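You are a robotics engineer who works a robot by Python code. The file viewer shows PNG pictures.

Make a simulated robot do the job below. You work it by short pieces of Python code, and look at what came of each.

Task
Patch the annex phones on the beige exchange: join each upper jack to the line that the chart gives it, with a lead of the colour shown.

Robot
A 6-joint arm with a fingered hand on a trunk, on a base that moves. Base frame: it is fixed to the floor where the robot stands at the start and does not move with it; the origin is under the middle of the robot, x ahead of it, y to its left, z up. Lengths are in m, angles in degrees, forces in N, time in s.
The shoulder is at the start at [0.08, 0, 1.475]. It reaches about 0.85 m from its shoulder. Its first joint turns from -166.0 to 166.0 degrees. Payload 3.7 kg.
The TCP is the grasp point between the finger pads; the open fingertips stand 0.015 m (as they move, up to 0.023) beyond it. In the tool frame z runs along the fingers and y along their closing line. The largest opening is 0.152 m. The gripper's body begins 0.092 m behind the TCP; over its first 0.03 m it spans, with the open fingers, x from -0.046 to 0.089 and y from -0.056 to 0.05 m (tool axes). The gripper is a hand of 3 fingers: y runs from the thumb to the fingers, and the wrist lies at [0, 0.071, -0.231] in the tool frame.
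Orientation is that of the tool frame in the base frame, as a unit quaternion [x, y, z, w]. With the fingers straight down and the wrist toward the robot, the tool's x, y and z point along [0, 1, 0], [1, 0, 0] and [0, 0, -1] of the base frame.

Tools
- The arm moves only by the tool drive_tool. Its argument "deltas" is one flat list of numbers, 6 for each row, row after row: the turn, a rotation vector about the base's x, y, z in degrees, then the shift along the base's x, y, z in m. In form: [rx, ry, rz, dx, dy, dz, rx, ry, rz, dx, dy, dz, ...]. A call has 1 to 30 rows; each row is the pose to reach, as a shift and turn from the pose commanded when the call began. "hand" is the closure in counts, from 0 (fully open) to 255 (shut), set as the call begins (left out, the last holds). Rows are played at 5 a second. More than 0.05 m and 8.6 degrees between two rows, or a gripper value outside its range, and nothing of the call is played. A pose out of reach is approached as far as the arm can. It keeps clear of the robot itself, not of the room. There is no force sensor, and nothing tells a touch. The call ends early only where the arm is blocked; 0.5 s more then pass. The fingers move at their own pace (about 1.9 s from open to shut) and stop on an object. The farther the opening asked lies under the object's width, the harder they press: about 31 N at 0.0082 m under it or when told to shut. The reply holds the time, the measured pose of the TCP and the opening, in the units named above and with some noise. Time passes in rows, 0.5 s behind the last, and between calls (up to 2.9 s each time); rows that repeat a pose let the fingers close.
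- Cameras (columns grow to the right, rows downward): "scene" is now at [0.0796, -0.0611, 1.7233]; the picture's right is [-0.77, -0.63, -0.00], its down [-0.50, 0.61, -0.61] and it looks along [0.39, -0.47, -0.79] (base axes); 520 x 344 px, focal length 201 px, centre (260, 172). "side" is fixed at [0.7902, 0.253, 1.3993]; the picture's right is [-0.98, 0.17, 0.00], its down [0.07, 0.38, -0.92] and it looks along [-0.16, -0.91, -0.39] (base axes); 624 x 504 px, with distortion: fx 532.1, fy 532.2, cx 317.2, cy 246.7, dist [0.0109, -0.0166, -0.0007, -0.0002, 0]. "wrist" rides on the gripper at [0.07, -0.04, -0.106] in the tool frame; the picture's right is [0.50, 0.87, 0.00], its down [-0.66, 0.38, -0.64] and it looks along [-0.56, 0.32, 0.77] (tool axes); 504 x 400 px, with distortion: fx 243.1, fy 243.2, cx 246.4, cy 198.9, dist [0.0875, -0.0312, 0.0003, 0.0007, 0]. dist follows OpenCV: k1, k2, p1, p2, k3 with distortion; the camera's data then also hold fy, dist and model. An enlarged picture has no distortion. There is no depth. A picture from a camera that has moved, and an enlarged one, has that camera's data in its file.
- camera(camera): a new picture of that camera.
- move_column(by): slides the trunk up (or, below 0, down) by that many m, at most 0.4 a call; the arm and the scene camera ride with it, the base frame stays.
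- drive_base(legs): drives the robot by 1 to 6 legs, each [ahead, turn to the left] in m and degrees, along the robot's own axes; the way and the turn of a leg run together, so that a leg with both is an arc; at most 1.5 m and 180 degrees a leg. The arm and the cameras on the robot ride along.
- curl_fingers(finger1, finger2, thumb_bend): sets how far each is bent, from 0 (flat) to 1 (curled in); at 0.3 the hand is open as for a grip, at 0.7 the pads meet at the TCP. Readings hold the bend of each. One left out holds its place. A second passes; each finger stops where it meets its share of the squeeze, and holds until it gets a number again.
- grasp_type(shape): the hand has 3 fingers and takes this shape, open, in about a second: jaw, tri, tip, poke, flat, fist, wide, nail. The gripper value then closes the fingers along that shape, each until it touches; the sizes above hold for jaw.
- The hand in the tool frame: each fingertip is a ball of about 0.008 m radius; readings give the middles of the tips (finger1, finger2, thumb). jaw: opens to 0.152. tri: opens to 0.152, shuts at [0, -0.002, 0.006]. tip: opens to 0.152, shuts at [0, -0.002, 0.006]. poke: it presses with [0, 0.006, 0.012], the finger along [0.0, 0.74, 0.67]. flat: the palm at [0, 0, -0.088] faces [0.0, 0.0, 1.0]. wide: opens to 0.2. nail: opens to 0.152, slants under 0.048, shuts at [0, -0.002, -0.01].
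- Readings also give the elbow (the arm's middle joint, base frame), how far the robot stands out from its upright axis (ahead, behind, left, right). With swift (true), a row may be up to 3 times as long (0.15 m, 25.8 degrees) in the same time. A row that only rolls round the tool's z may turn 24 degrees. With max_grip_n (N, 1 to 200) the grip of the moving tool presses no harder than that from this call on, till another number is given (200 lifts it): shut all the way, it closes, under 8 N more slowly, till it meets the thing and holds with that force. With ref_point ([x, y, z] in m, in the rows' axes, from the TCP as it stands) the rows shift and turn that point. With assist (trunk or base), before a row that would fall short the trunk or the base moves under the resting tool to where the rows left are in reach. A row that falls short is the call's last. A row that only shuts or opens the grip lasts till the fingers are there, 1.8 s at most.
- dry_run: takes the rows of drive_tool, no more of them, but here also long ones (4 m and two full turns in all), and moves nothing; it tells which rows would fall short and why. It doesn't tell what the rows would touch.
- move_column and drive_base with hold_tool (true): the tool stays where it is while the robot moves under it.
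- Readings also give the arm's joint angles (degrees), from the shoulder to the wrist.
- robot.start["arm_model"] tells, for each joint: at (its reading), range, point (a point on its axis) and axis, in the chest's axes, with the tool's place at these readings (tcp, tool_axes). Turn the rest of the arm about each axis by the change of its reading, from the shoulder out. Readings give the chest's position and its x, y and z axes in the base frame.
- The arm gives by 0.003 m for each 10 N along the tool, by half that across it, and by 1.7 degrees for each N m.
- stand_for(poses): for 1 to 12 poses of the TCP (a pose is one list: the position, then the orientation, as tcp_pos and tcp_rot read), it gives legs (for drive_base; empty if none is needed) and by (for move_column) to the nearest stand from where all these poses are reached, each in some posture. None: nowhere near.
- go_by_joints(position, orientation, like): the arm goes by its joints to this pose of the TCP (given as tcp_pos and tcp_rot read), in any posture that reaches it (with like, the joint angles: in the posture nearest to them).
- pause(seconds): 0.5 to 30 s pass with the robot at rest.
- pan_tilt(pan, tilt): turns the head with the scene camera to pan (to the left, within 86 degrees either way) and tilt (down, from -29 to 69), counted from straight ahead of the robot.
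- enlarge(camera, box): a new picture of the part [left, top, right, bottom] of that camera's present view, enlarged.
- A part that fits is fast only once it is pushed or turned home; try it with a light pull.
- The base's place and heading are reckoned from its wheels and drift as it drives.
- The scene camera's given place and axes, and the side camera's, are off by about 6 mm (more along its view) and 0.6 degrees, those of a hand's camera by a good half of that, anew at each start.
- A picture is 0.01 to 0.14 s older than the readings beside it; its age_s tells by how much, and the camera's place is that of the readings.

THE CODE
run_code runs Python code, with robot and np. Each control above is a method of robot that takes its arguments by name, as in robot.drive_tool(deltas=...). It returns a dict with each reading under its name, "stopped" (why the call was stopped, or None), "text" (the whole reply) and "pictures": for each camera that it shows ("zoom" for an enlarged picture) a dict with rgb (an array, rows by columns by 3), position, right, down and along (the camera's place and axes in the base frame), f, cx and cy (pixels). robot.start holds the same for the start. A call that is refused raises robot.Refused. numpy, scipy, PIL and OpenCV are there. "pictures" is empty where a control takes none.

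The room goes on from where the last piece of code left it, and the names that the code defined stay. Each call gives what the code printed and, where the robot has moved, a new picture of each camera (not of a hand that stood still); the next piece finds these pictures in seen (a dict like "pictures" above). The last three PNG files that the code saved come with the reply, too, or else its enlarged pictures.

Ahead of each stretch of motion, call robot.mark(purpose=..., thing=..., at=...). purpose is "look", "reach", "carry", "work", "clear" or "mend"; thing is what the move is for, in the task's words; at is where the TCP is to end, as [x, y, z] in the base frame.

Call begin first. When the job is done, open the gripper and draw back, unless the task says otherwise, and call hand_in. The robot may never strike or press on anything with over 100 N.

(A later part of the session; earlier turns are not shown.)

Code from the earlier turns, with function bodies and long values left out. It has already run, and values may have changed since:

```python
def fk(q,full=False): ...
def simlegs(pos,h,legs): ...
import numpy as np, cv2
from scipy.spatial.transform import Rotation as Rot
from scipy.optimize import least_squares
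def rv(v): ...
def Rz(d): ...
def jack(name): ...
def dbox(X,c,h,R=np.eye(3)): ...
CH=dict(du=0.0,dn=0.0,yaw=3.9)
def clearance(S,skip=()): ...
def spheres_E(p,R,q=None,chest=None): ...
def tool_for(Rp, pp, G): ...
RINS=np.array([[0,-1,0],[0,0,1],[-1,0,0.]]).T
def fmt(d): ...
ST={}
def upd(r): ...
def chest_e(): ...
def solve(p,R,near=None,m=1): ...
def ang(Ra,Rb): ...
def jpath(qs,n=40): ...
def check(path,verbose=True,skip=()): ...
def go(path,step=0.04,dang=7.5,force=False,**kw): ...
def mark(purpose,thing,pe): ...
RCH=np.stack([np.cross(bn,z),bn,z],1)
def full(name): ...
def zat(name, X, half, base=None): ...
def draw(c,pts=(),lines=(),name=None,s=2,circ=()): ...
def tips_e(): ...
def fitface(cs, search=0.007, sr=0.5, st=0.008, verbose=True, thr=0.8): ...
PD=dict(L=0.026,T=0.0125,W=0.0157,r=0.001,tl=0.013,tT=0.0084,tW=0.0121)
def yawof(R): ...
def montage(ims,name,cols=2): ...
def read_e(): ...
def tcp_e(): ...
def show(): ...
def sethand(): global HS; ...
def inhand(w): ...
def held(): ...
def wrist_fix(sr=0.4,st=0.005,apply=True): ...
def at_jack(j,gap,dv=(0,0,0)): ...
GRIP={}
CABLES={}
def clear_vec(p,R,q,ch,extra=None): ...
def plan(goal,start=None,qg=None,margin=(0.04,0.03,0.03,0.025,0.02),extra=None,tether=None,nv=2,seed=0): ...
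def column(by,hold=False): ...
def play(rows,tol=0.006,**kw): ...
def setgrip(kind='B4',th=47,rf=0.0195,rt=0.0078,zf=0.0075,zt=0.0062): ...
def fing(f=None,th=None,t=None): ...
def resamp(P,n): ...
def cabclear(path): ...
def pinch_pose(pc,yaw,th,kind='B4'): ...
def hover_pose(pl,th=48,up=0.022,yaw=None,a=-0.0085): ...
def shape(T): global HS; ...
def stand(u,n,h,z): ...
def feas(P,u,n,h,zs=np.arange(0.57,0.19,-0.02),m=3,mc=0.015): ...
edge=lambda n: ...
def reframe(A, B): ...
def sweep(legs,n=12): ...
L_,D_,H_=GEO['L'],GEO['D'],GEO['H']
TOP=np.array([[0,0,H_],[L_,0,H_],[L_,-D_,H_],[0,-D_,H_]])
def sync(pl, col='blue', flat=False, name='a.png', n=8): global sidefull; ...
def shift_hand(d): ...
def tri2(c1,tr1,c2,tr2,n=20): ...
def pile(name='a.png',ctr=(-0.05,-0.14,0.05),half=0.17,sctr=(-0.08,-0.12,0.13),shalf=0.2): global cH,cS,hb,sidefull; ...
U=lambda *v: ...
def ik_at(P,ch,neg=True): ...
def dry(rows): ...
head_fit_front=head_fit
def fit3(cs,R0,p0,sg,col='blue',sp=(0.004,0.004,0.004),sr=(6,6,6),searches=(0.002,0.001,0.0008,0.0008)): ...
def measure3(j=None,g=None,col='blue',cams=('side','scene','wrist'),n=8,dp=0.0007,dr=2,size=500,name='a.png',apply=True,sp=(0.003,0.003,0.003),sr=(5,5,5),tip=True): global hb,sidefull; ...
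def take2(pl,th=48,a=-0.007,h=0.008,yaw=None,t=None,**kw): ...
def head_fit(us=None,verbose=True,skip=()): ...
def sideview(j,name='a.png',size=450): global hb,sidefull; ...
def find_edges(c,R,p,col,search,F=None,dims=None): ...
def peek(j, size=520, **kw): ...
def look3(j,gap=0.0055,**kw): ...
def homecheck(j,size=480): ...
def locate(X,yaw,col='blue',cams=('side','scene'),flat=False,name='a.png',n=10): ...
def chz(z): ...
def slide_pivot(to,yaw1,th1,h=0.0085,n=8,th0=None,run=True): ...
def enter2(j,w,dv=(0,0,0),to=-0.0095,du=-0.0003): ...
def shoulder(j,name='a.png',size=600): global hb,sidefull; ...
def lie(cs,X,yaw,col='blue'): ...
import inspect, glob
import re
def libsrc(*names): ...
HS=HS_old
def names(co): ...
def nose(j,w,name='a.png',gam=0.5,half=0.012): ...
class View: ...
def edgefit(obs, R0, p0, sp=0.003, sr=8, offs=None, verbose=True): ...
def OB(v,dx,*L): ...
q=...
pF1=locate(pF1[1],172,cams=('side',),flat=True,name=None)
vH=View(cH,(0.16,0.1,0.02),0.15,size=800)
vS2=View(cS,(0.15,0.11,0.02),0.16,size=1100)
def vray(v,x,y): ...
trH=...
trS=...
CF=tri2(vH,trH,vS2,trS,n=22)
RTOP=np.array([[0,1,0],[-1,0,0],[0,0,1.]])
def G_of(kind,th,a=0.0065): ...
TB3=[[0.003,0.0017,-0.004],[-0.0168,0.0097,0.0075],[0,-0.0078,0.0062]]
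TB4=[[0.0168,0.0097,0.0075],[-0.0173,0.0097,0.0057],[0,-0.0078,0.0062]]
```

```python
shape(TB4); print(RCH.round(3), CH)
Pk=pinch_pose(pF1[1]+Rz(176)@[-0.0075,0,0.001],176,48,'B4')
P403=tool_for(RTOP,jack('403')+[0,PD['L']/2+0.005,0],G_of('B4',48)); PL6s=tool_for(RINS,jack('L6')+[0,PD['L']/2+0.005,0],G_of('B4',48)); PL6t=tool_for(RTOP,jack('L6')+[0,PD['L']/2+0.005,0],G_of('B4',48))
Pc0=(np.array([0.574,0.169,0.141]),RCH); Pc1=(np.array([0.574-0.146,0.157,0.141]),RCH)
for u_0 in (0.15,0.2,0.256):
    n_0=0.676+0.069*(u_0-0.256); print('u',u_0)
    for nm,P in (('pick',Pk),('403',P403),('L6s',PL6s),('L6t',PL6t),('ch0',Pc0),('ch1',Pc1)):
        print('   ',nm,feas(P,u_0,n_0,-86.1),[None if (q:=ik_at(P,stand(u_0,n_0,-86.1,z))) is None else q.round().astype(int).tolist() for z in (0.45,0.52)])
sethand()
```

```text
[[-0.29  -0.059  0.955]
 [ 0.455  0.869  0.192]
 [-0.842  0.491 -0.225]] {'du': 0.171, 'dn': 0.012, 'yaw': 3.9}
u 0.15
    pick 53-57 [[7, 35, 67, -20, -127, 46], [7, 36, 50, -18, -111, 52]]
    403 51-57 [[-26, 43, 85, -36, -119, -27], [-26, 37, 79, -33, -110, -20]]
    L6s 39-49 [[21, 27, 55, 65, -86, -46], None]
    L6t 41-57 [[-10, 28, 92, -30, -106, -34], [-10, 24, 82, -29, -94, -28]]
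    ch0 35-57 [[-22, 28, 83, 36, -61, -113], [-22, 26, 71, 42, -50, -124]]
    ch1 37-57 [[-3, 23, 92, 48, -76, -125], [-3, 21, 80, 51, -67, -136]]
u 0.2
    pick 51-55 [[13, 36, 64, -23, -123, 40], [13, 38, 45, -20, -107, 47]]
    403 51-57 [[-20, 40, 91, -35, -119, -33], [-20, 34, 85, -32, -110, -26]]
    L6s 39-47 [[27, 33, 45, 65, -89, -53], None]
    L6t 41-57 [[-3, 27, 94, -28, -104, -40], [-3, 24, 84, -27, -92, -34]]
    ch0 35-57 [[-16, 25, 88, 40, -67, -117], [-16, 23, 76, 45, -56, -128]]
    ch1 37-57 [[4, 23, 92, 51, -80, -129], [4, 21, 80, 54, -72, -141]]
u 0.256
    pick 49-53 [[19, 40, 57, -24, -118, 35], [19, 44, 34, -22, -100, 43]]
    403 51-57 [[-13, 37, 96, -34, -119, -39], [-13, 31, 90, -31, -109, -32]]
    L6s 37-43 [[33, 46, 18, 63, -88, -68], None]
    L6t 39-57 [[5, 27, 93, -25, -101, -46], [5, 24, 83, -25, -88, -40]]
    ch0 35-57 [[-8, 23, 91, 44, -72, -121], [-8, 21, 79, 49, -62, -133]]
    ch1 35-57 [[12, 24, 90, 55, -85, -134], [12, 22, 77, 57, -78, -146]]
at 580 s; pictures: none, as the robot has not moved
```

```python
Rc,tc=chest_e(); h0=yawof(Rc); tgt=np.array([0.19,0.672+0.06])
def mk(x): return [[-0.14,0],[0,90],[x[0],0],[0.70,-90],[x[1],0],[0.2,-90.3]]
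sol=least_squares(lambda x:simlegs(tc[:2],h0,mk(x))[0]-tgt,[0.3,0.3]); legs=[[round(float(a),3),b] for a,b in mk(sol.x)]; print(legs)
for k in range(1,7): print(simlegs(tc[:2],h0,legs[:k]))
# distance of the base centre from the table along the way
TB=np.array([0.48,0.06,-0.02]); ds=[]
for k in range(6):
    ds.append([round(float(dbox(np.array([np.r_[simlegs(tc[:2],h0,legs[:k]+[[legs[k][0]*s,legs[k][1]*s]])[0],-0.02]]),TB,np.array([0.71,0.326,0.02]),Rz(3.9))[0]),2) for s in (0,0.25,0.5,0.75,1)])
print(ds)
qt=np.array([5,15,112,-20,-100,52.]); c_=chz(0.55); p_,R_t=fk(qt); P=(c_[0]@p_+c_[1],c_[0]@R_t); print(P[0],fmt(clearance(spheres_E(*P,qt,c_))))
```

```text
[[-0.14, 0], [0.0, 90], [0.353, 0], [0.7, -90], [0.329, 0], [0.2, -90.3]]
(array([-0.6599, -0.0026]), np.float64(4.183226383717552))
(array([-0.6599, -0.0026]), np.float64(94.18322638371755))
(array([-0.6857,  0.3494]), np.float64(94.18322638371755))
(array([-0.2737,  0.8264]), np.float64(4.183226383717553))
(array([0.0544, 0.8504]), np.float64(4.183226383717553))
(array([0.1903, 0.7324]), np.float64(-86.11677361628244))
[[0.29, 0.33, 0.36, 0.4, 0.43], [0.43, 0.43, 0.43, 0.43, 0.43], [0.43, 0.43, 0.43, 0.43, 0.44], [0.44, 0.45, 0.47, 0.48, 0.49], [0.49, 0.49, 0.49, 0.49, 0.49], [0.49, 0.48, 0.45, 0.41, 0.36]]
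[ 0.0383 -0.1411  0.2188] {'table': 176, 'exch': -42, 'chart': 517, 'plugs': 98}
at 580 s; pictures: none, as the robot has not moved
```

```python
c_=chz(0.55); c2_=stand(0.19,0.672,-86.1,0.55)
for qt in ([-15,0,112,-35,-95,70],[-10,-5,112,-30,-100,60],[-20,5,110,-35,-100,65],[-12,0,118,-30,-100,60]):
    qt=np.array(qt,float); p_,R_t=fk(qt); o=[]
    for cc in (c_,c2_):
        P=(cc[0]@p_+cc[1],cc[0]@R_t); o.append((P[0].round(3),fmt(clearance(spheres_E(*P,qt,cc)))))
    print(qt,o)
```

```text
[-15.   0. 112. -35. -95.  70.] [(array([-0.042, -0.06 ,  0.156]), {'table': 106, 'exch': 6, 'chart': 584, 'plugs': 138}), (array([0.12 , 0.194, 0.156]), {'table': 106, 'exch': 158, 'chart': 281, 'plugs': 124})]
[ -10.   -5.  112.  -30. -100.   60.] [(array([-0.087, -0.087,  0.104]), {'table': 61, 'exch': 45, 'chart': 631, 'plugs': 178}), (array([0.094, 0.239, 0.104]), {'table': 61, 'exch': 197, 'chart': 307, 'plugs': 163})]
[ -20.    5.  110.  -35. -100.   65.] [(array([-0.017, -0.015,  0.169]), {'table': 120, 'exch': -14, 'chart': 551, 'plugs': 112}), (array([0.165, 0.169, 0.169]), {'table': 120, 'exch': 134, 'chart': 237, 'plugs': 106})]
[ -12.    0.  118.  -30. -100.   60.] [(array([-0.041, -0.062,  0.167]), {'table': 121, 'exch': 5, 'chart': 583, 'plugs': 139}), (array([0.118, 0.193, 0.167]), {'table': 121, 'exch': 157, 'chart': 285, 'plugs': 125})]
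at 580 s; pictures: none, as the robot has not moved
```

```python
mark('reach','plug of the '+ST['what']+', from the front of the table',pF1[1])
column(0.13)
qa=solve(*tcp_e(),m=-1); qt=np.array([-28,6,118,-33,-100,62.]); path=jpath([qa,qt],30); ok,best=check(path); cabclear(path)
if ok and min(best.values())>0.01:
    go(path); best=sweep(legs)
show()
```

```text
ok qmin [ -28.    6.   96.  -47. -100.   62.] qmax [-27.  10. 118. -33. -66.  93.] end [ -28.    6.  118.  -33. -100.   62.] jump 1.2 {'table': 163, 'exch': 27, 'chart': 480, 'plugs': 69}
clear(table,exch,chart,plugs,cables) [163.  27. 480.  69.  74.]
ok qmin [ -28.    6.   96.  -47. -100.   62.] qmax [-27.  10. 118. -33. -66.  93.] end [ -28.    6.  118.  -33. -100.   62.] jump 1.2 {'table': 163, 'exch': 27, 'chart': 480, 'plugs': 69}
{'table': 167, 'exch': 34, 'chart': 184, 'plugs': 130}
t 584.3 cmd [-0.0067  0.0591  0.2169] read-cmd mm [-0.4 -1.  -1.4] 0.3 q [-28.    5.6 118.4 -33.  -99.8  61.7] bend [0.59, 0.64, 0.66] tips [[0.0254, 0.0146, 0.0062], [-0.0172, 0.01, 0.0058], [0.0003, -0.0167, 0.0073]]
at 584 s; pictures: scene, wrist, side
```

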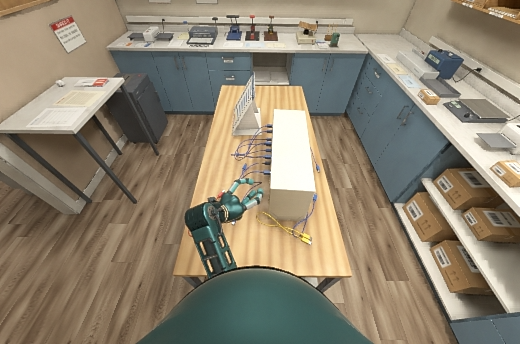

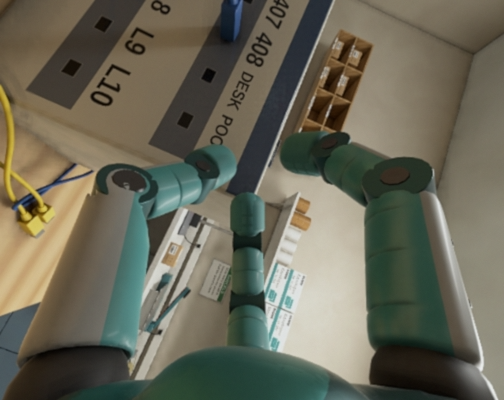

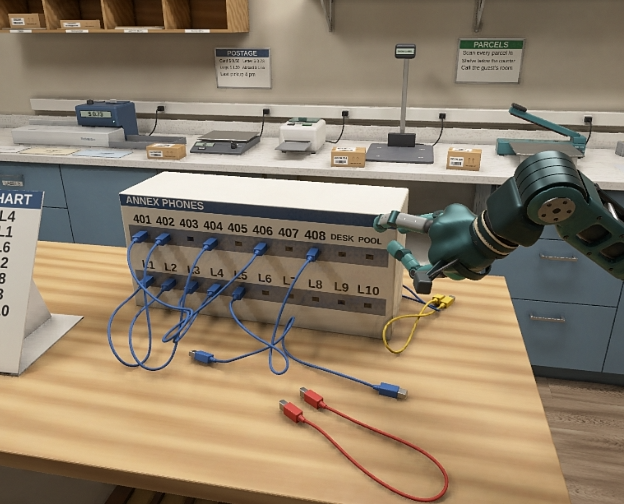

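```python
r=upd(robot.drive_base(legs=legs)); print(r['stopped'],r['text'][:300]); ST['cmd']=read_e(); print(chest_e()[1],yawof(chest_e()[0]))
```

```text
None time_s: 600.6
tcp_pos: [0.8054, -0.3293, 1.1192]
tcp_rot: [0.616, -0.477, -0.295, 0.554]
gripper_width: 0.0247
shape: fingers
bend: [0.59, 0.64, 0.66]
fingertips: [[0.0254, 0.0146, 0.0062], [-0.0172, 0.01, 0.0058], [0.0003, -0.0167, 0.0073]]
joint angles: [-28.1, 5.6, 0.0, 118.4, -33.1, -100.1, 61.7
[0.182  0.751  0.5515] -88.14473765920617
at 601 s; pictures: scene, wrist, side
```

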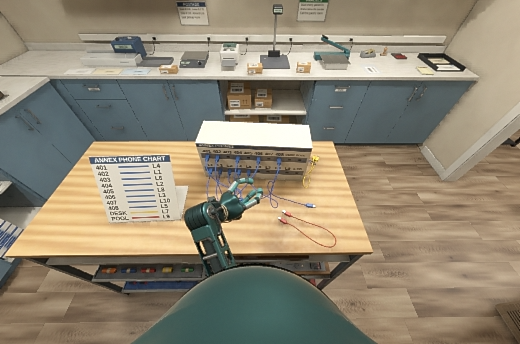

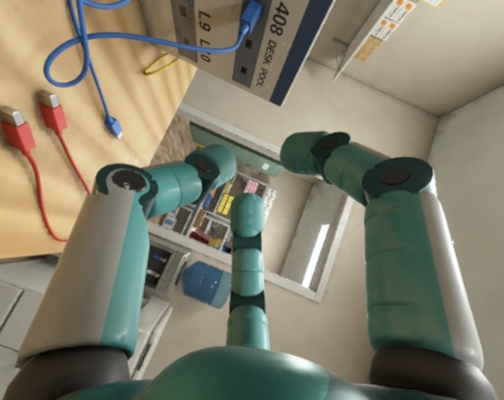

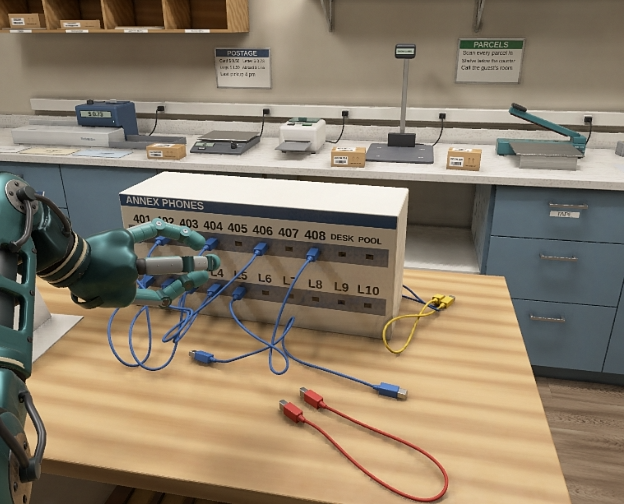

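```python
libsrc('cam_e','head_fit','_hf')
b=full('scene'); print('top corners now',b.proj(np.array(TOP)).round(1).tolist(), np.round(TOP,3).tolist())
c1=zat('scene',(0.25,-0.05,0.2),0.25,b); montage([draw(c1,lines=[(TOP[i],TOP[(i+1)%4]) for i in range(4)],s=2.5)],'a.png')
```

```text
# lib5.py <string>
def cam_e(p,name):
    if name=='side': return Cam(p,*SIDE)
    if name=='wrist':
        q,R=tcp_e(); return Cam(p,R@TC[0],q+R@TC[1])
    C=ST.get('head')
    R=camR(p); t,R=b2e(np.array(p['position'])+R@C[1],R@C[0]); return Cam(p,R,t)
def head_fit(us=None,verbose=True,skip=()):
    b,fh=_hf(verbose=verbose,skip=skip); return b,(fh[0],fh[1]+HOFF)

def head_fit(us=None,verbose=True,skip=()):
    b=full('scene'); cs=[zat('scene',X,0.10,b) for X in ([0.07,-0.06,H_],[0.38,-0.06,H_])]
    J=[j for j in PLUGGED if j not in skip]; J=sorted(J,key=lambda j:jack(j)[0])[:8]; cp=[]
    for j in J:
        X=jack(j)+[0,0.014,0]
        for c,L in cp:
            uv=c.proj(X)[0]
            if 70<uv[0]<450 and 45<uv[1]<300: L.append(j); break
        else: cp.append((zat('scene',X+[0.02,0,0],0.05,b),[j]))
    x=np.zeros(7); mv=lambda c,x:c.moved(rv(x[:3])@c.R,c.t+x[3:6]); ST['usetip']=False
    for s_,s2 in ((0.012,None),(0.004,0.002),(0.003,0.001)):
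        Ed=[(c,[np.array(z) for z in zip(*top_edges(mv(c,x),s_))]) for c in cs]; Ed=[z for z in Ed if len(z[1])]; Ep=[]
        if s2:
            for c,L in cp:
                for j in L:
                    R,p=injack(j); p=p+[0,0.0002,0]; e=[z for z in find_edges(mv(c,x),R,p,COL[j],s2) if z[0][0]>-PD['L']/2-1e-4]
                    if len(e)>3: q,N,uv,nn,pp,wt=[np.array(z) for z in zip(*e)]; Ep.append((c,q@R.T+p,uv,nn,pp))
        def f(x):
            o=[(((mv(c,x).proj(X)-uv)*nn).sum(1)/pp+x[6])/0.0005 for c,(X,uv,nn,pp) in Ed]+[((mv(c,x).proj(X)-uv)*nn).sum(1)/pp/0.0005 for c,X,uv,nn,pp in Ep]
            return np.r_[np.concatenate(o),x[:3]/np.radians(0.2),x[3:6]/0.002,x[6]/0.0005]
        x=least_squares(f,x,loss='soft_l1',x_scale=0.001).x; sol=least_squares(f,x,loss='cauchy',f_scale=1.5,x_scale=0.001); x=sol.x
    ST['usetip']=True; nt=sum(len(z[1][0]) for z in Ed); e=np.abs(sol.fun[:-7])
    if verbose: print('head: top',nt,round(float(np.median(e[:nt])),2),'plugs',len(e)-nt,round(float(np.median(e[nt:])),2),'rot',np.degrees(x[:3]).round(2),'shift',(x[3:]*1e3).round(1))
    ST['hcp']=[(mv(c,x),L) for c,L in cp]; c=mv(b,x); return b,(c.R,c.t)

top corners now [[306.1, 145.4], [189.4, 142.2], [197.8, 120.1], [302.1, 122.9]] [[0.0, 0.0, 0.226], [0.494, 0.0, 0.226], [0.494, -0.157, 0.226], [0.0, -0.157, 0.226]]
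at 601 s; pictures: a.png
```

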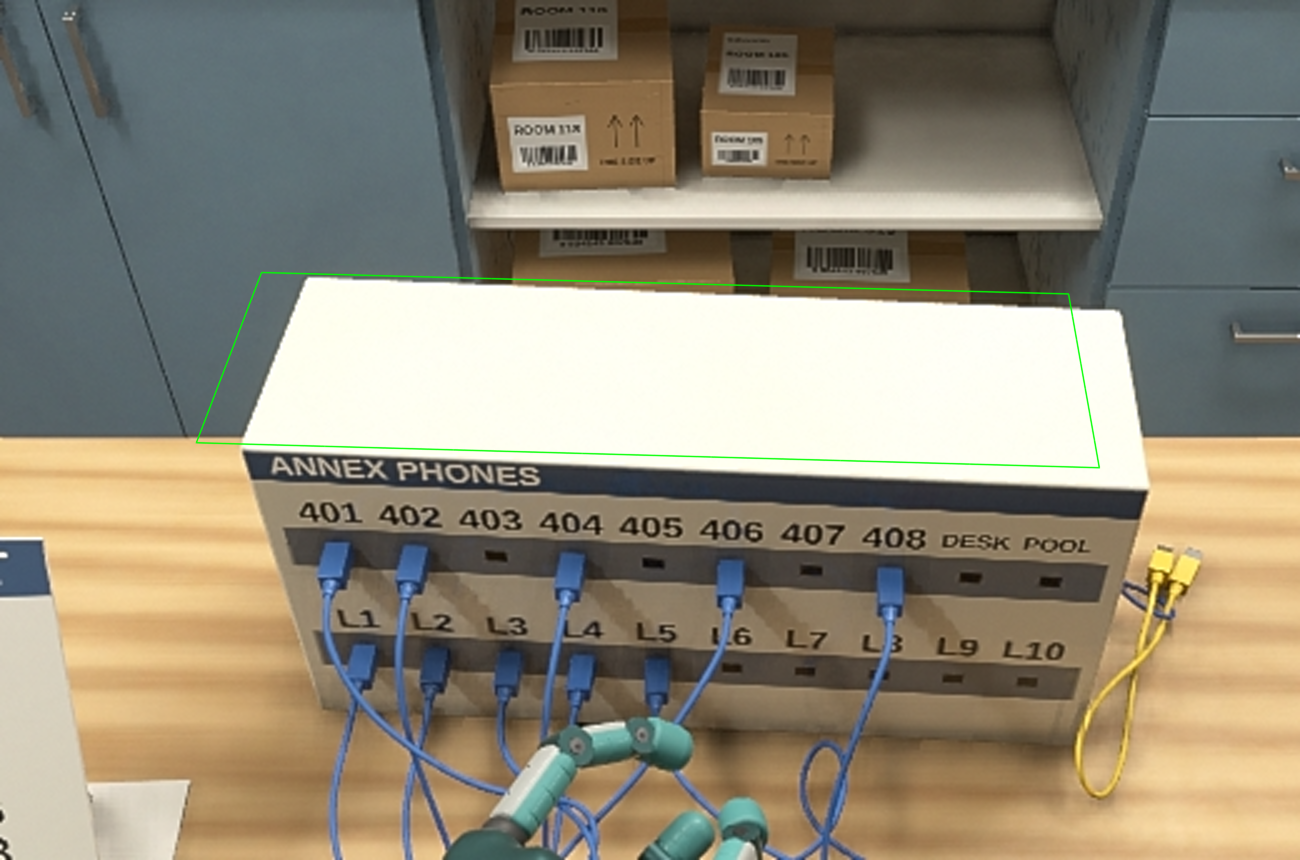

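```python
def onzc(c,u,v,z): o,d=c.ray(u,v); return o+d*((z-o[2])/d[2])
Apts=[onzc(c1,x/2.5,y/2.5,H_) for x,y in ((1148,490),(242,449),(308,278),(1120,311))]
reframe(Apts,np.array(TOP))
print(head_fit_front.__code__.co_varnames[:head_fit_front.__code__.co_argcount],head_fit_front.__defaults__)
t_=open('lib7.py').read()
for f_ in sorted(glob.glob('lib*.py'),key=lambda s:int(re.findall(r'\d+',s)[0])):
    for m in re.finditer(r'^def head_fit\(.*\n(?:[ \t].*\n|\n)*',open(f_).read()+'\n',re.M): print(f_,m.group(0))
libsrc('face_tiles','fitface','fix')
```

```text
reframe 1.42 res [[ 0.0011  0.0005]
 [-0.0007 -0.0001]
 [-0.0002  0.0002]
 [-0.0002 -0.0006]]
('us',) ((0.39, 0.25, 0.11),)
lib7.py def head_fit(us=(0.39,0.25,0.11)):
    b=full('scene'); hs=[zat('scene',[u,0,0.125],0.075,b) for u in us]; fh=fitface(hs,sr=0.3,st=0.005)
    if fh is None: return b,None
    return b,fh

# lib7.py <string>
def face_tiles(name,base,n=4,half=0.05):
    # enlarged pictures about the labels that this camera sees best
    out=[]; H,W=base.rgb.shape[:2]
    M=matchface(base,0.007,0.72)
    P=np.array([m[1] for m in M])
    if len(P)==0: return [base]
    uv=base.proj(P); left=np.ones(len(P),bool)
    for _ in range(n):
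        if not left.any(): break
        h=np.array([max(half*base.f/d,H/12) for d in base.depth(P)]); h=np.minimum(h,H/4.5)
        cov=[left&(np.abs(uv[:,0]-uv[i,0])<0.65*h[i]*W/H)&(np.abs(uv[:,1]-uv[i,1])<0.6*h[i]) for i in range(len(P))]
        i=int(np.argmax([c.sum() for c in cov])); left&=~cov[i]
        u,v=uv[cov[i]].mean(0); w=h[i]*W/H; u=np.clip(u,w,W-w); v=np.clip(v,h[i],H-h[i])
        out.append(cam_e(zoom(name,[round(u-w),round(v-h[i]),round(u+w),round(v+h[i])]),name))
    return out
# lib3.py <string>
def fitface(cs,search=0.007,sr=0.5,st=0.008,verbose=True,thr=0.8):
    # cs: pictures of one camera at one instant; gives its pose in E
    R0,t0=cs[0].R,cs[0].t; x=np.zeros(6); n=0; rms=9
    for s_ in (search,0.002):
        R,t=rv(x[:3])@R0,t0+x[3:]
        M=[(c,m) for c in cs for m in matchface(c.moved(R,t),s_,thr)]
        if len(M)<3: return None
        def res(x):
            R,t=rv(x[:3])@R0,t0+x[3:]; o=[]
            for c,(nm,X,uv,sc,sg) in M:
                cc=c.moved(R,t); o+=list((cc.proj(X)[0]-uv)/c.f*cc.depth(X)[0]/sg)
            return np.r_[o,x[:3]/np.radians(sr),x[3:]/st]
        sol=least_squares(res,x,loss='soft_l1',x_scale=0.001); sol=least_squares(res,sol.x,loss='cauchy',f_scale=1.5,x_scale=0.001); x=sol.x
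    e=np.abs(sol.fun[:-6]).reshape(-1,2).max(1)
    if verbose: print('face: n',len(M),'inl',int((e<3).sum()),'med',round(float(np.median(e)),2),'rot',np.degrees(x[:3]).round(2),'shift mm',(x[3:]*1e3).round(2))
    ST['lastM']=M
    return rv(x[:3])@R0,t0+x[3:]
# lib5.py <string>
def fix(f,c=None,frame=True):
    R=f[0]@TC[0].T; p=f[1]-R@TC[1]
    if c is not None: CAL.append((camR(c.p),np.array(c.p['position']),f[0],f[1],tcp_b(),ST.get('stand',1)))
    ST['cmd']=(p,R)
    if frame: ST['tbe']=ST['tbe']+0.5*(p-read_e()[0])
at 601 s; pictures: none, as the robot has not moved
```

```python
head_fit_end=head_fit
def head_fit_F(us=(0.39,0.25,0.11),verbose=True,skip=()):
    b=full('scene'); hs=[zat('scene',[u,0,0.125],0.075,b) for u in us]; fh=fitface(hs,sr=0.3,st=0.005,verbose=verbose)
    return b,fh
head_fit=head_fit_F
b,fh=head_fit(); Rc,tc=chest_e(); print(tc,yawof(Rc), 'to edge',dbox(np.array([np.r_[tc[:2],-0.02]]),TB,np.array([0.71,0.326,0.02]),Rz(3.9)))
print(dbox(np.array([[0.256,0.676,-0.02]]),TB,np.array([0.71,0.326,0.02]),Rz(3.9)))
```

```text
face: n 84 inl 84 med 0.26 rot [-0.08 -0.09  0.11] shift mm [-1.92  1.34  0.3 ]
[0.189  0.7397 0.5515] -86.72870207797021 to edge [0.3719]
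[0.3038]
at 601 s; pictures: 2469_zoom.png, 2470_zoom.png, 2471_zoom.png
```

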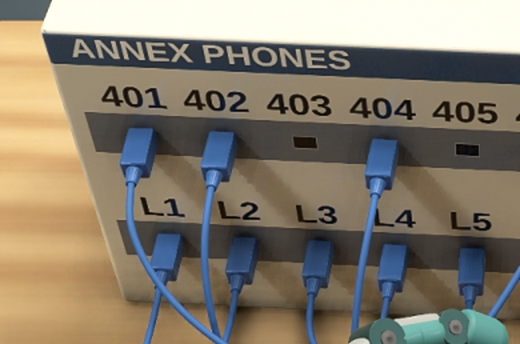

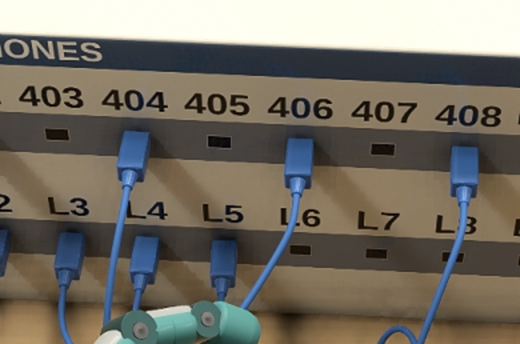

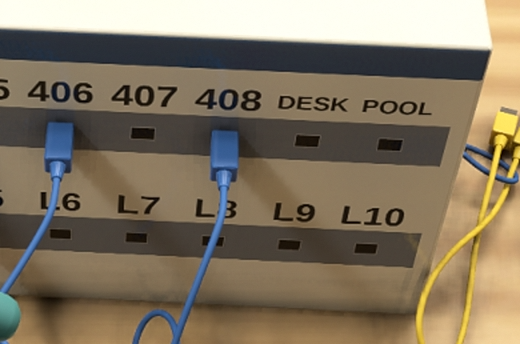

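```python
shape(TB4)
for dn in (0,0.035,0.065):
    S_=(tc[0]+dn*0.057,tc[1]-dn,yawof(Rc)); print(dn)
    for nm,P in (('pick',Pk),('403',P403),('L6s',PL6s),('L6t',PL6t),('ch0',Pc0),('ch1',Pc1)):
        print('   ',nm,feas(P,*S_),[None if (q:=ik_at(P,stand(*S_,z))) is None else q.round().astype(int).tolist() for z in (0.38,0.47,0.52)])
sethand()
```

```text
0
    pick 43-43 [[10, 54, 44, -21, -122, 44], None, None]
    403 43-57 [[-19, 57, 71, -34, -116, -32], [-19, 49, 66, -31, -106, -25], [-19, 47, 61, -30, -99, -21]]
    L6s 33-39 [[22, 45, 37, 65, -87, -48], None, None]
    L6t 33-57 [[-4, 43, 80, -28, -105, -41], [-4, 38, 69, -27, -92, -33], [-4, 37, 60, -27, -83, -29]]
    ch0 27-57 [[-15, 41, 76, 40, -69, -116], [-15, 37, 62, 46, -57, -129], [-15, 38, 49, 53, -49, -140]]
    ch1 29-57 [[2, 38, 80, 50, -82, -125], [2, 35, 67, 53, -71, -139], [2, 35, 56, 57, -65, -149]]
0.035
    pick 49-51 [[10, 45, 63, -24, -130, 39], [10, 45, 44, -20, -112, 47], None]
    403 47-57 [[-20, 51, 83, -36, -122, -36], [-20, 43, 79, -33, -112, -28], [-20, 40, 74, -31, -105, -23]]
    L6s 37-45 [[24, 36, 56, 65, -93, -40], None, None]
    L6t 39-57 [[-4, 37, 91, -29, -111, -43], [-4, 31, 81, -27, -97, -36], [-4, 30, 73, -27, -88, -31]]
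    ch0 33-57 [[-16, 35, 87, 38, -73, -112], [-16, 30, 75, 43, -60, -123], [-16, 30, 64, 48, -53, -132]]
    ch1 33-57 [[2, 33, 91, 50, -85, -121], [2, 28, 79, 52, -75, -135], [2, 27, 70, 55, -69, -143]]
0.065
    pick 51-55 [[11, 39, 75, -27, -135, 35], [11, 37, 59, -21, -119, 43], [11, 39, 45, -19, -107, 48]]
    403 51-57 [[-21, 48, 92, -39, -127, -39], [-21, 39, 88, -34, -117, -30], [-21, 35, 83, -32, -109, -25]]
    L6s 39-47 [[25, 29, 67, 65, -96, -36], [25, 35, 36, 65, -85, -59], None]
    L6t 41-57 [[-5, 33, 99, -30, -114, -45], [-5, 26, 90, -28, -100, -37], [-5, 24, 83, -27, -92, -33]]
    ch0 35-57 [[-17, 30, 95, 37, -76, -108], [-17, 25, 84, 41, -63, -120], [-17, 24, 74, 45, -55, -128]]
    ch1 35-57 [[2, 28, 99, 50, -88, -119], [2, 23, 88, 52, -77, -132], [2, 21, 79, 54, -71, -140]]
at 601 s; pictures: none, as the robot has not moved
```

```python
sweep([[0.062,0]])
r=upd(robot.drive_base(legs=[[0.062,0]])); ST['cmd']=read_e(); print(r['stopped'],chest_e()[1],yawof(chest_e()[0]))
b,fh=head_fit(); hb=b.moved(*fh); sidefull=full('side')
pF1=locate(pF1[1],176,flat=True,name='a.png')
f=wrist_fix(sr=1.0,st=0.008); print(tcp_e()[0]-read_e()[0], ang(tcp_e()[1],read_e()[1]))
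```

```text
{'table': 166, 'exch': 135, 'chart': 184, 'plugs': 122}
None [0.1936 0.6784 0.5524] -86.82116211360601
face: n 82 inl 80 med 0.28 rot [-0.02 -0.09  0.15] shift mm [-1.53  0.57  0.24]
score 136.5 med 0.71 [-0.0168  0.1455  0.0075] yaw 173.1 tilt [88.3 -0.   0. ] off [[0.0, -0.0, -0.3], [-1.5, 1.8, -1.0]]
[0. 0. 0.] 0.0
at 602 s; pictures: scene, wrist, side, a.png
```

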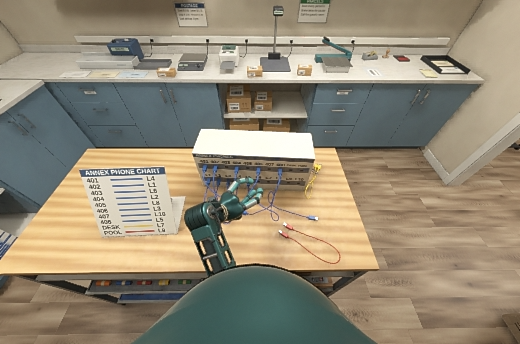

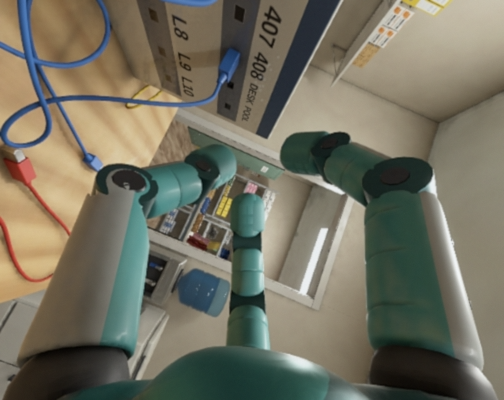

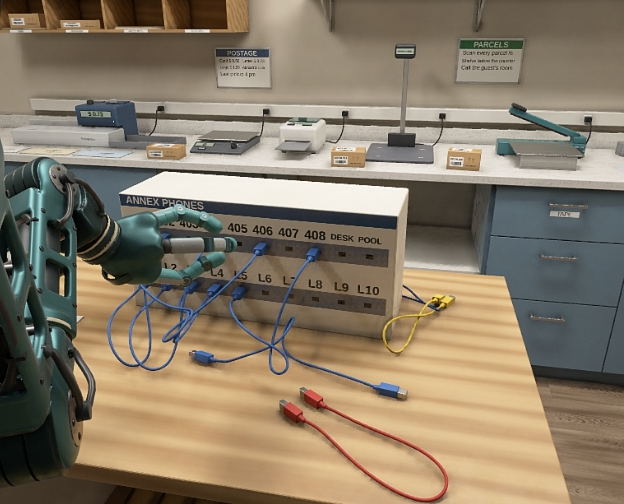

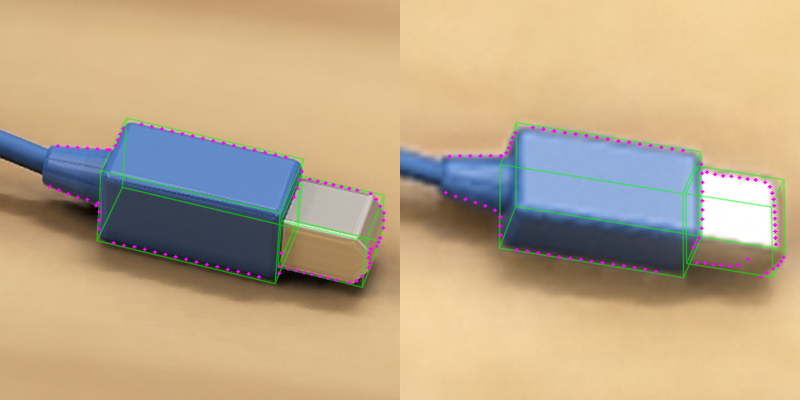

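```python
setgrip('B4',48); pF1=(Rz(173.1)@rv([np.pi/2,0,0]),np.array([-0.0168,0.1442,0.0064]))
CABLES['E']=resamp([[0.271,0.04,0.0625],[0.262,0.08,0.058],[0.2,0.13,0.056],[0.15,0.165,0.058],[0.115,0.195,0.06],[0.125,0.228,0.056],[0.148,0.205,0.053],[0.152,0.15,0.085],[0.142,0.1,0.13],[0.133,0.04,0.152]],36)
hp=hover_pose(pF1,th=48,up=0.022,a=-0.0065); ch=chest_e()
for z in (0.55,0.535,0.52): print(z,[None if (q:=ik_at(P,chz(z))) is None else q.round() for P in (hp,pinch_pose(pF1[1]+[0.007,0,0.002],173,48),P403)])
```

```text
0.55 [array([  11.,   44.,   32.,  -17., -101.,   54.]), None, array([ -21.,   34.,   79.,  -31., -104.,  -22.])]
0.535 [array([  11.,   42.,   39.,  -18., -106.,   52.]), array([ 11.,  46.,  26., -17., -97.,  55.]), array([ -21.,   35.,   81.,  -32., -107.,  -23.])]
0.52 [array([  11.,   40.,   45.,  -18., -111.,   50.]), array([  11.,   43.,   36.,  -18., -104.,   52.]), array([ -21.,   36.,   82.,  -32., -109.,  -25.])]
at 602 s; pictures: none, as the robot has not moved
```

```python
hp2=(hp[0]+[0,0,0.027],hp[1]); path=plan(hp2,qg=ik_at(hp2,ch)); ok,best=check(path)
mark('reach','plug of the '+ST['what'],hp[0]-[0,0,0.022])
if ok:
    go(path); column(-0.027); fing(f=0.587,th=0.70); show()
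    ws,w,d=sync(pF1)
```

```text
plan len 0.29 clear(table,exch,chart,plugs,cables) [ 42.  53. 186.  55.   3.] mid [ 53.  80. 222.  57.   9.] tcp lo [-0.    0.14  0.06] hi [0.23 0.17 0.22]
ok qmin [ -27.    6.   43.  -32. -114.   51.] qmax [  11.   41.  118.  -18. -101.   70.] end [  11.   41.   43.  -18. -109.   51.] jump 2.4 {'table': 42, 'exch': 53, 'chart': 188, 'plugs': 55}
ok qmin [ -27.    6.   43.  -32. -114.   51.] qmax [  11.   41.  118.  -18. -101.   70.] end [  11.   41.   43.  -18. -109.   51.] jump 2.4 {'table': 42, 'exch': 53, 'chart': 188, 'plugs': 55}
t 607.0 cmd [-0.0041  0.1516  0.0368] read-cmd mm [ 0.6 -0.3  0.2] 0.1 q [  10.6   41.1   42.4  -18.  -108.7   51.6] bend [0.58, 0.64, 0.7] tips [[0.0269, 0.0168, 0.0059], [-0.0172, 0.01, 0.0058], [0.0, -0.0085, 0.0073]]
score 46.9 plug: n [71] inl 61 med 0.92 rot [-0.   0.   2.6] shift mm [1.3  0.98 0.  ]
score 49.7 plug: n [53] inl 53 med 0.26 rot [-1.9 -0.5  0.5] shift mm [3.33 1.68 2.95]
side [-0.0168  0.1442  0.0066] 173.1 wrist [-0.016   0.1471  0.0063] 173.6 d mm [-0.7 -3.   0.3]
at 607 s; pictures: scene, wrist, side, a.png
```

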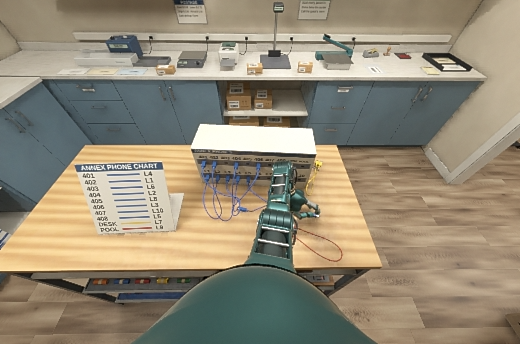

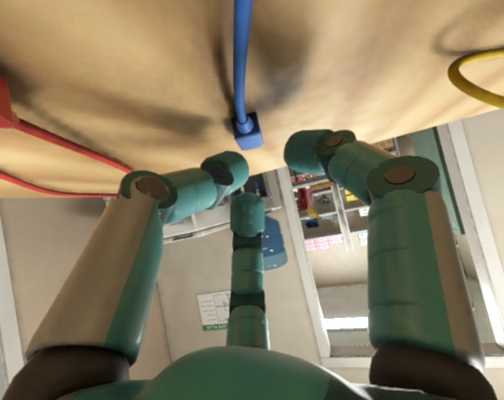

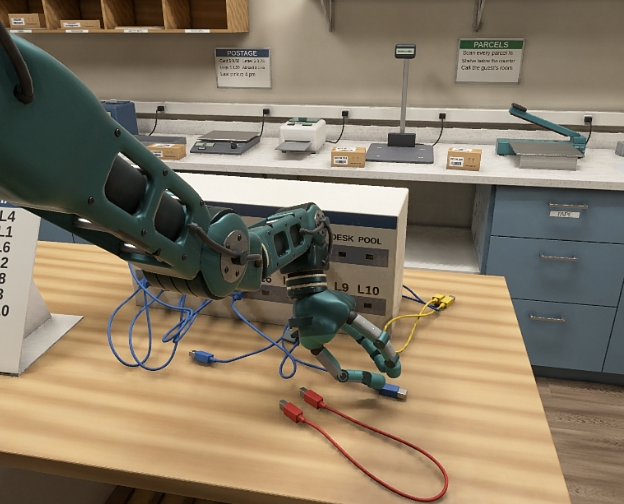

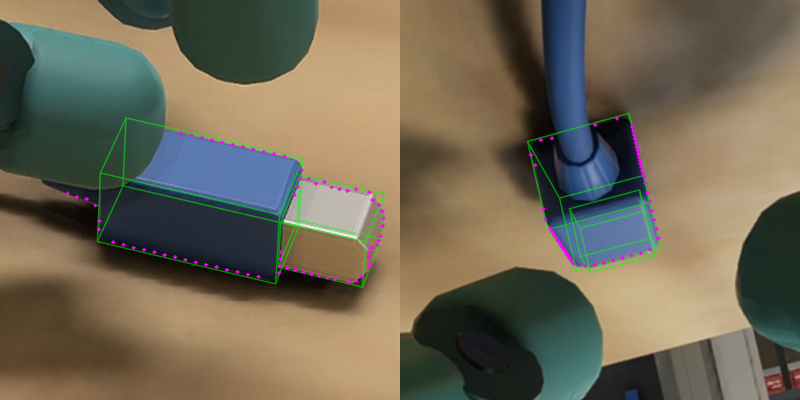

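```python
shift_hand(d); pl=(Rz(173.3)@rv([np.pi/2,0,0]),ws[1].copy())
take2(pl,th=48,a=-0.007,h=0.0076,yaw=173.3,t=0.64)
g=held(); w=measure3(None,g,cams=('side','wrist'),sp=(0.002,0.001,0.002),sr=(4,4,3),dr=2,n=10,size=600); inhand(w); show()
```

```text
ok qmin [  11.   40.   36.  -18. -109.   51.] qmax [  11.   42.   45.  -18. -103.   52.] end [  11.   42.   36.  -18. -103.   52.] jump 3.0 {'table': -1, 'exch': 50, 'chart': 372, 'plugs': 32}
lag mm [ 2.1 -0.3  0.4] rot [ 0.   0.1 -0.5] tips [[0.0261, 0.015, 0.0066], [-0.0172, 0.01, 0.0058], [0.0, -0.0085, 0.0073]]
balls (a,t,height) mm  left [-9.8 19.7  6.4] right [ -6.2 -15.2   6.6] tucked [  9.5 -13.9  26.4]
bend [0.61, 0.64, 0.69] [[0.0203, 0.0124, 0.0085], [-0.0172, 0.01, 0.0058], [0.0004, -0.0077, 0.0051]] tips apart 28.5
score 59.8 n [51, 30] med 0.66 offsets [[-0.1, 0.1, -0.1], [0.8, -0.5, 1.1]]
   pinch in plug [[-8.1, 2.0, -15.0], [-8.9, 3.6, 13.5]]
t 609.8 cmd [-0.0071  0.1521  0.0175] read-cmd mm [ 0.7  1.6 -1.4] 0.5 q [  10.9   41.6   37.   -17.7 -103.7   52.9] bend [0.61, 0.64, 0.69] tips [[0.0203, 0.0124, 0.0085], [-0.0172, 0.01, 0.0058], [0.0004, -0.0077, 0.0051]]
at 610 s; pictures: scene, wrist, side, a.png
```

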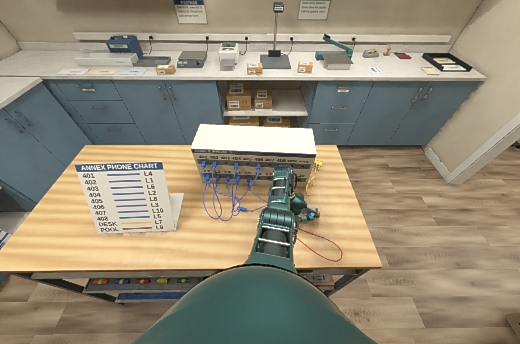

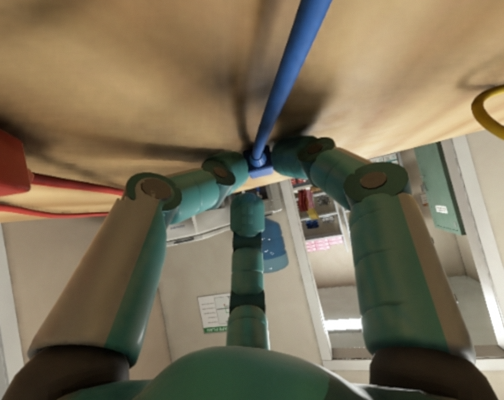

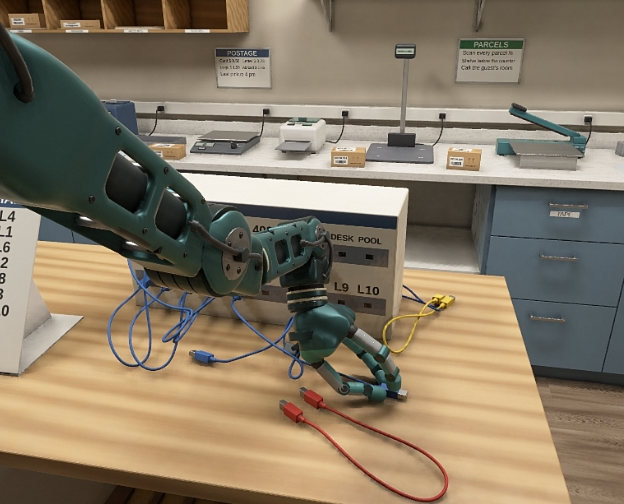

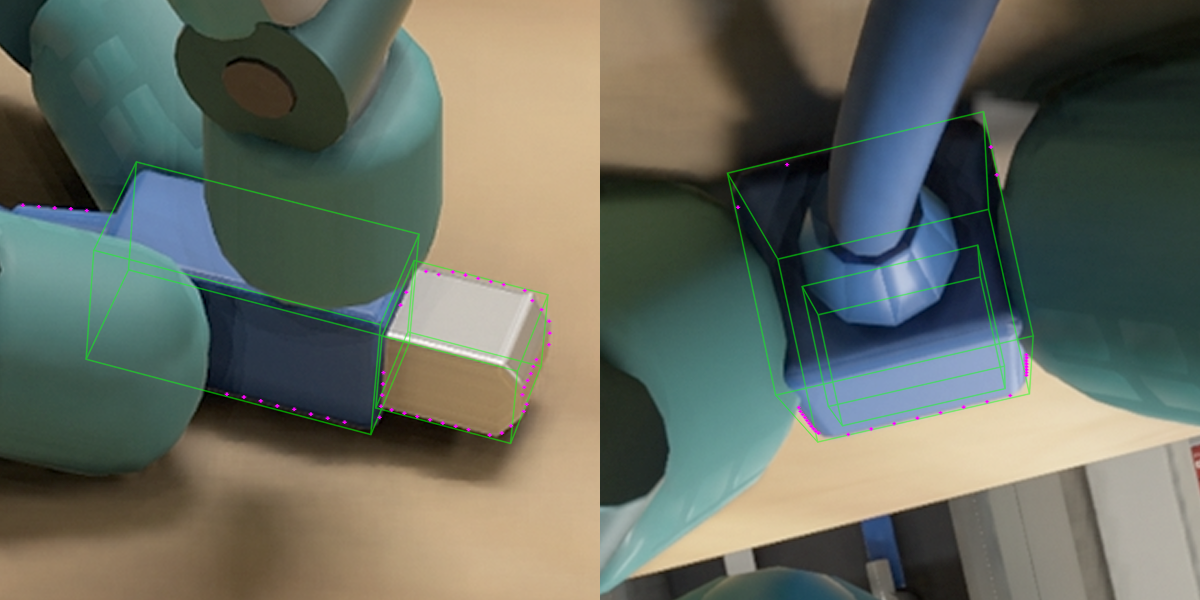

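```python
p,R=tcp_e(); play([(p+[0,0,0.002],R)]); fing(f=0.74,th=0.70)
T_=np.array(ST['r']['fingertips']); print(ST['r']['bend'],T_.tolist(),'apart',1e3*np.linalg.norm(T_[0]-T_[2]))
w=measure3(None,held(),cams=('side','wrist'),sp=(0.002,0.001,0.002),sr=(5,4,3),dr=3,n=10,size=600); print(Rot.from_matrix(pl[0].T@w[0]).as_rotvec(degrees=True).round(1))
```

```text
[0.64, 0.64, 0.69] [[0.0159, 0.0091, 0.0083], [-0.0172, 0.01, 0.0058], [0.0003, -0.0119, 0.0069]] apart 26.19770982357046
score 26.5 n [26, 6] med 0.3 offsets [[0.0, 0.0, -0.0], [-0.1, -0.2, 0.5]]
   pinch in plug [[-6.8, 1.7, -7.2], [-4.7, 2.7, 18.9]]
[ 7.6 -9.6  1.6]
at 612 s; pictures: scene, wrist, side, a.png
```

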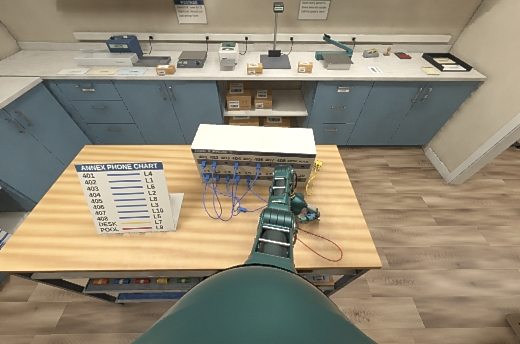

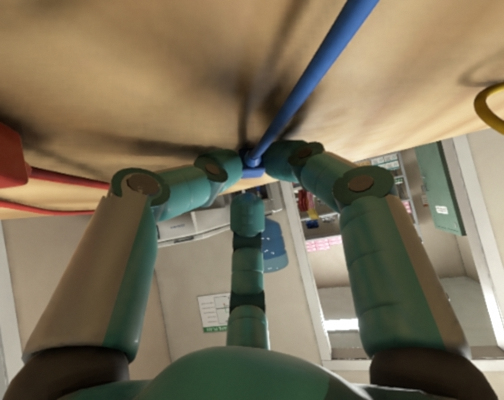

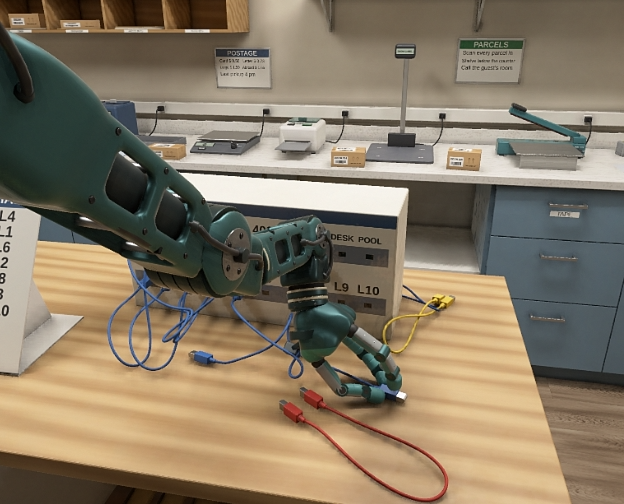

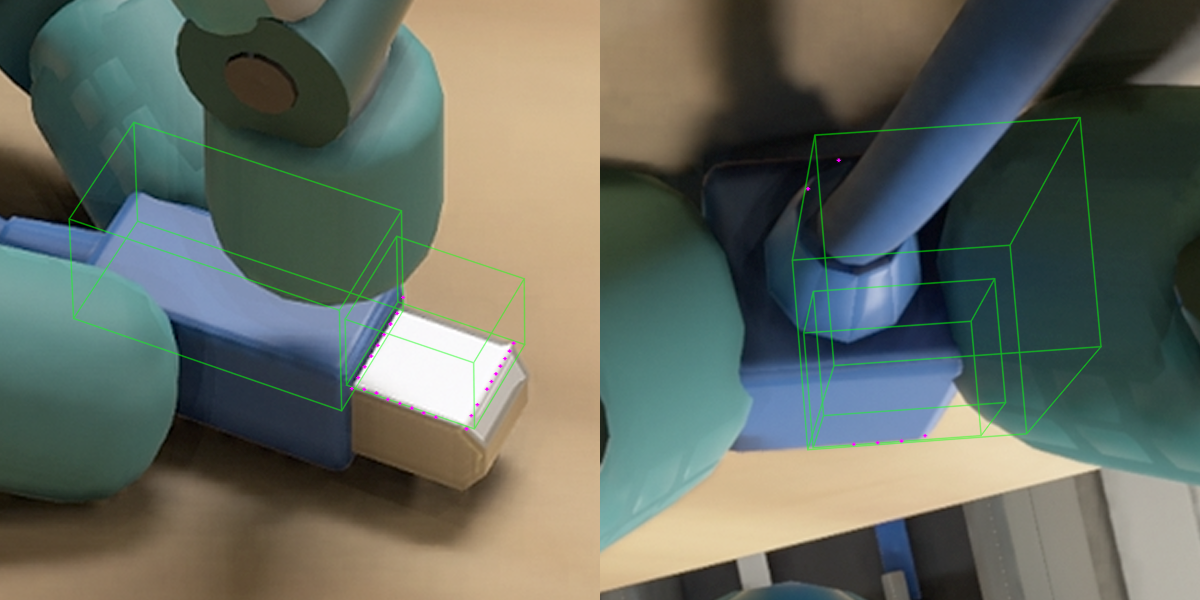

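```python
T=tips_e(); mid=T[[0,2]].mean(0); best=None
Rg=Rz(163)@rv([np.pi/2+np.radians(10),0,0])
w=measure3(None,(Rg,mid+Rg@[0.008,-0.002,0]),cams=('side','wrist'),sp=(0.002,0.002,0.002),sr=(5,5,5),dr=5,dp=0.001,n=16,size=700)
print(yawof(w[0]),Rot.from_matrix((Rz(yawof(w[0]))@rv([np.pi/2,0,0])).T@w[0]).as_rotvec(degrees=True).round(1),w[1]); print(ST['r']['bend'])
```

```text
score 54.0 n [50, 22] med 0.46 offsets [[-0.1, -0.1, 0.1], [0.5, 0.4, -0.7]]
   pinch in plug [[-10.3, 1.4, -13.4], [-8.4, 2.6, 12.7]]
164.36358096523765 [ 8.  -0.1 -1.2] [-0.0172  0.15    0.0072]
[0.64, 0.64, 0.69]
at 612 s; pictures: a.png
```

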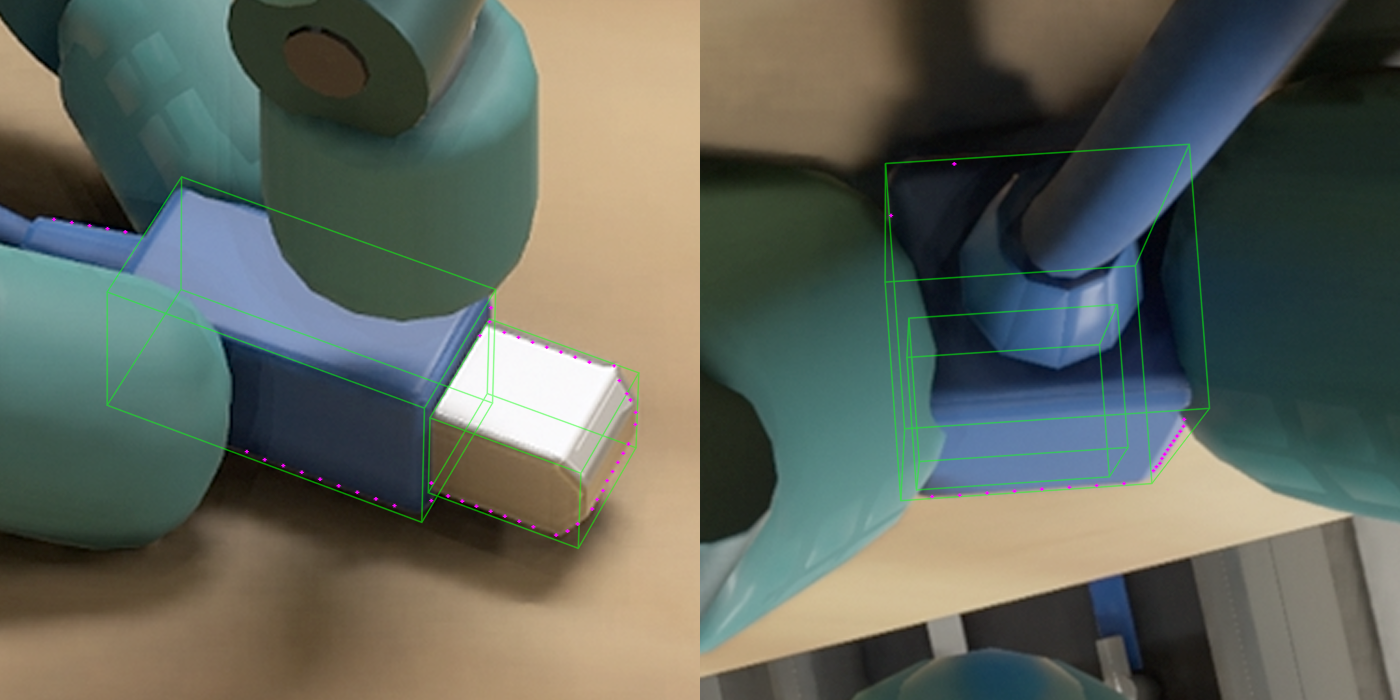

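```python
inhand(w); ST['RI']=RINS
for j in ('L6','403'):
    for gap in (0.03,0.005,-0.006):
        P=at_jack(j,gap); q=ik_at(P,ch:=chest_e()); S=spheres_E(*P,q,ch)
        print(j,gap,q.round(),(clear_vec(*P,q,ch)*1e3).round(),{k:round(1e3*(np.linalg.norm(S[:,None,:3]-C[None],axis=2)-S[:,3:4]).min()) for k,C in CABLES.items()})
b,fh=head_fit(); hb=b.moved(*fh); cH=zat('scene',(0.28,0.1,0.07),0.17,hb).moved(*fh)
P=at_jack('L6',-0.006); S=spheres_E(*P,ik_at(P,ch),ch)
im=draw(cH,lines=[(C[i],C[i+1]) for C in CABLES.values() for i in range(len(C)-1)],s=2.5)
for s_ in S[:len(HS)]:
    uv=cH.proj(s_[:3])[0]*2.5; cv2.circle(im,(int(uv[0]),int(uv[1])),int(2.5*s_[3]*cH.f/cH.depth(s_[:3])[0]),(255,0,0),1)
montage([im],'a.png')
```

```text
L6 0.03 [ -7.  16.  93. -33. -90. -42.] [ 56.  40. 260.  16.  -6.] {'D': -6, 'C': 46, 'E': 6}
L6 0.005 [ -6.  20.  86. -33. -87. -41.] [ 56.  15. 254.  -6.  -9.] {'D': -9, 'C': 42, 'E': 13}
L6 -0.006 [ -6.  22.  83. -33. -86. -41.] [ 56.   4. 252. -10.  -7.] {'D': -7, 'C': 39, 'E': 14}
403 0.03 [ -25.   28.   93.  -40. -110.  -36.] [146.  40. 147.  30.  72.] {'D': 72, 'C': 84, 'E': 111}
403 0.005 [ -24.   32.   87.  -39. -107.  -35.] [146.  15. 152.  13.  71.] {'D': 71, 'C': 81, 'E': 108}
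403 -0.006 [ -23.   33.   84.  -38. -105.  -35.] [146.   4. 149.   4.  72.] {'D': 72, 'C': 81, 'E': 107}
face: n 71 inl 71 med 0.32 rot [-0.09 -0.1   0.17] shift mm [-0.55  5.04  0.15]
at 612 s; pictures: a.png
```

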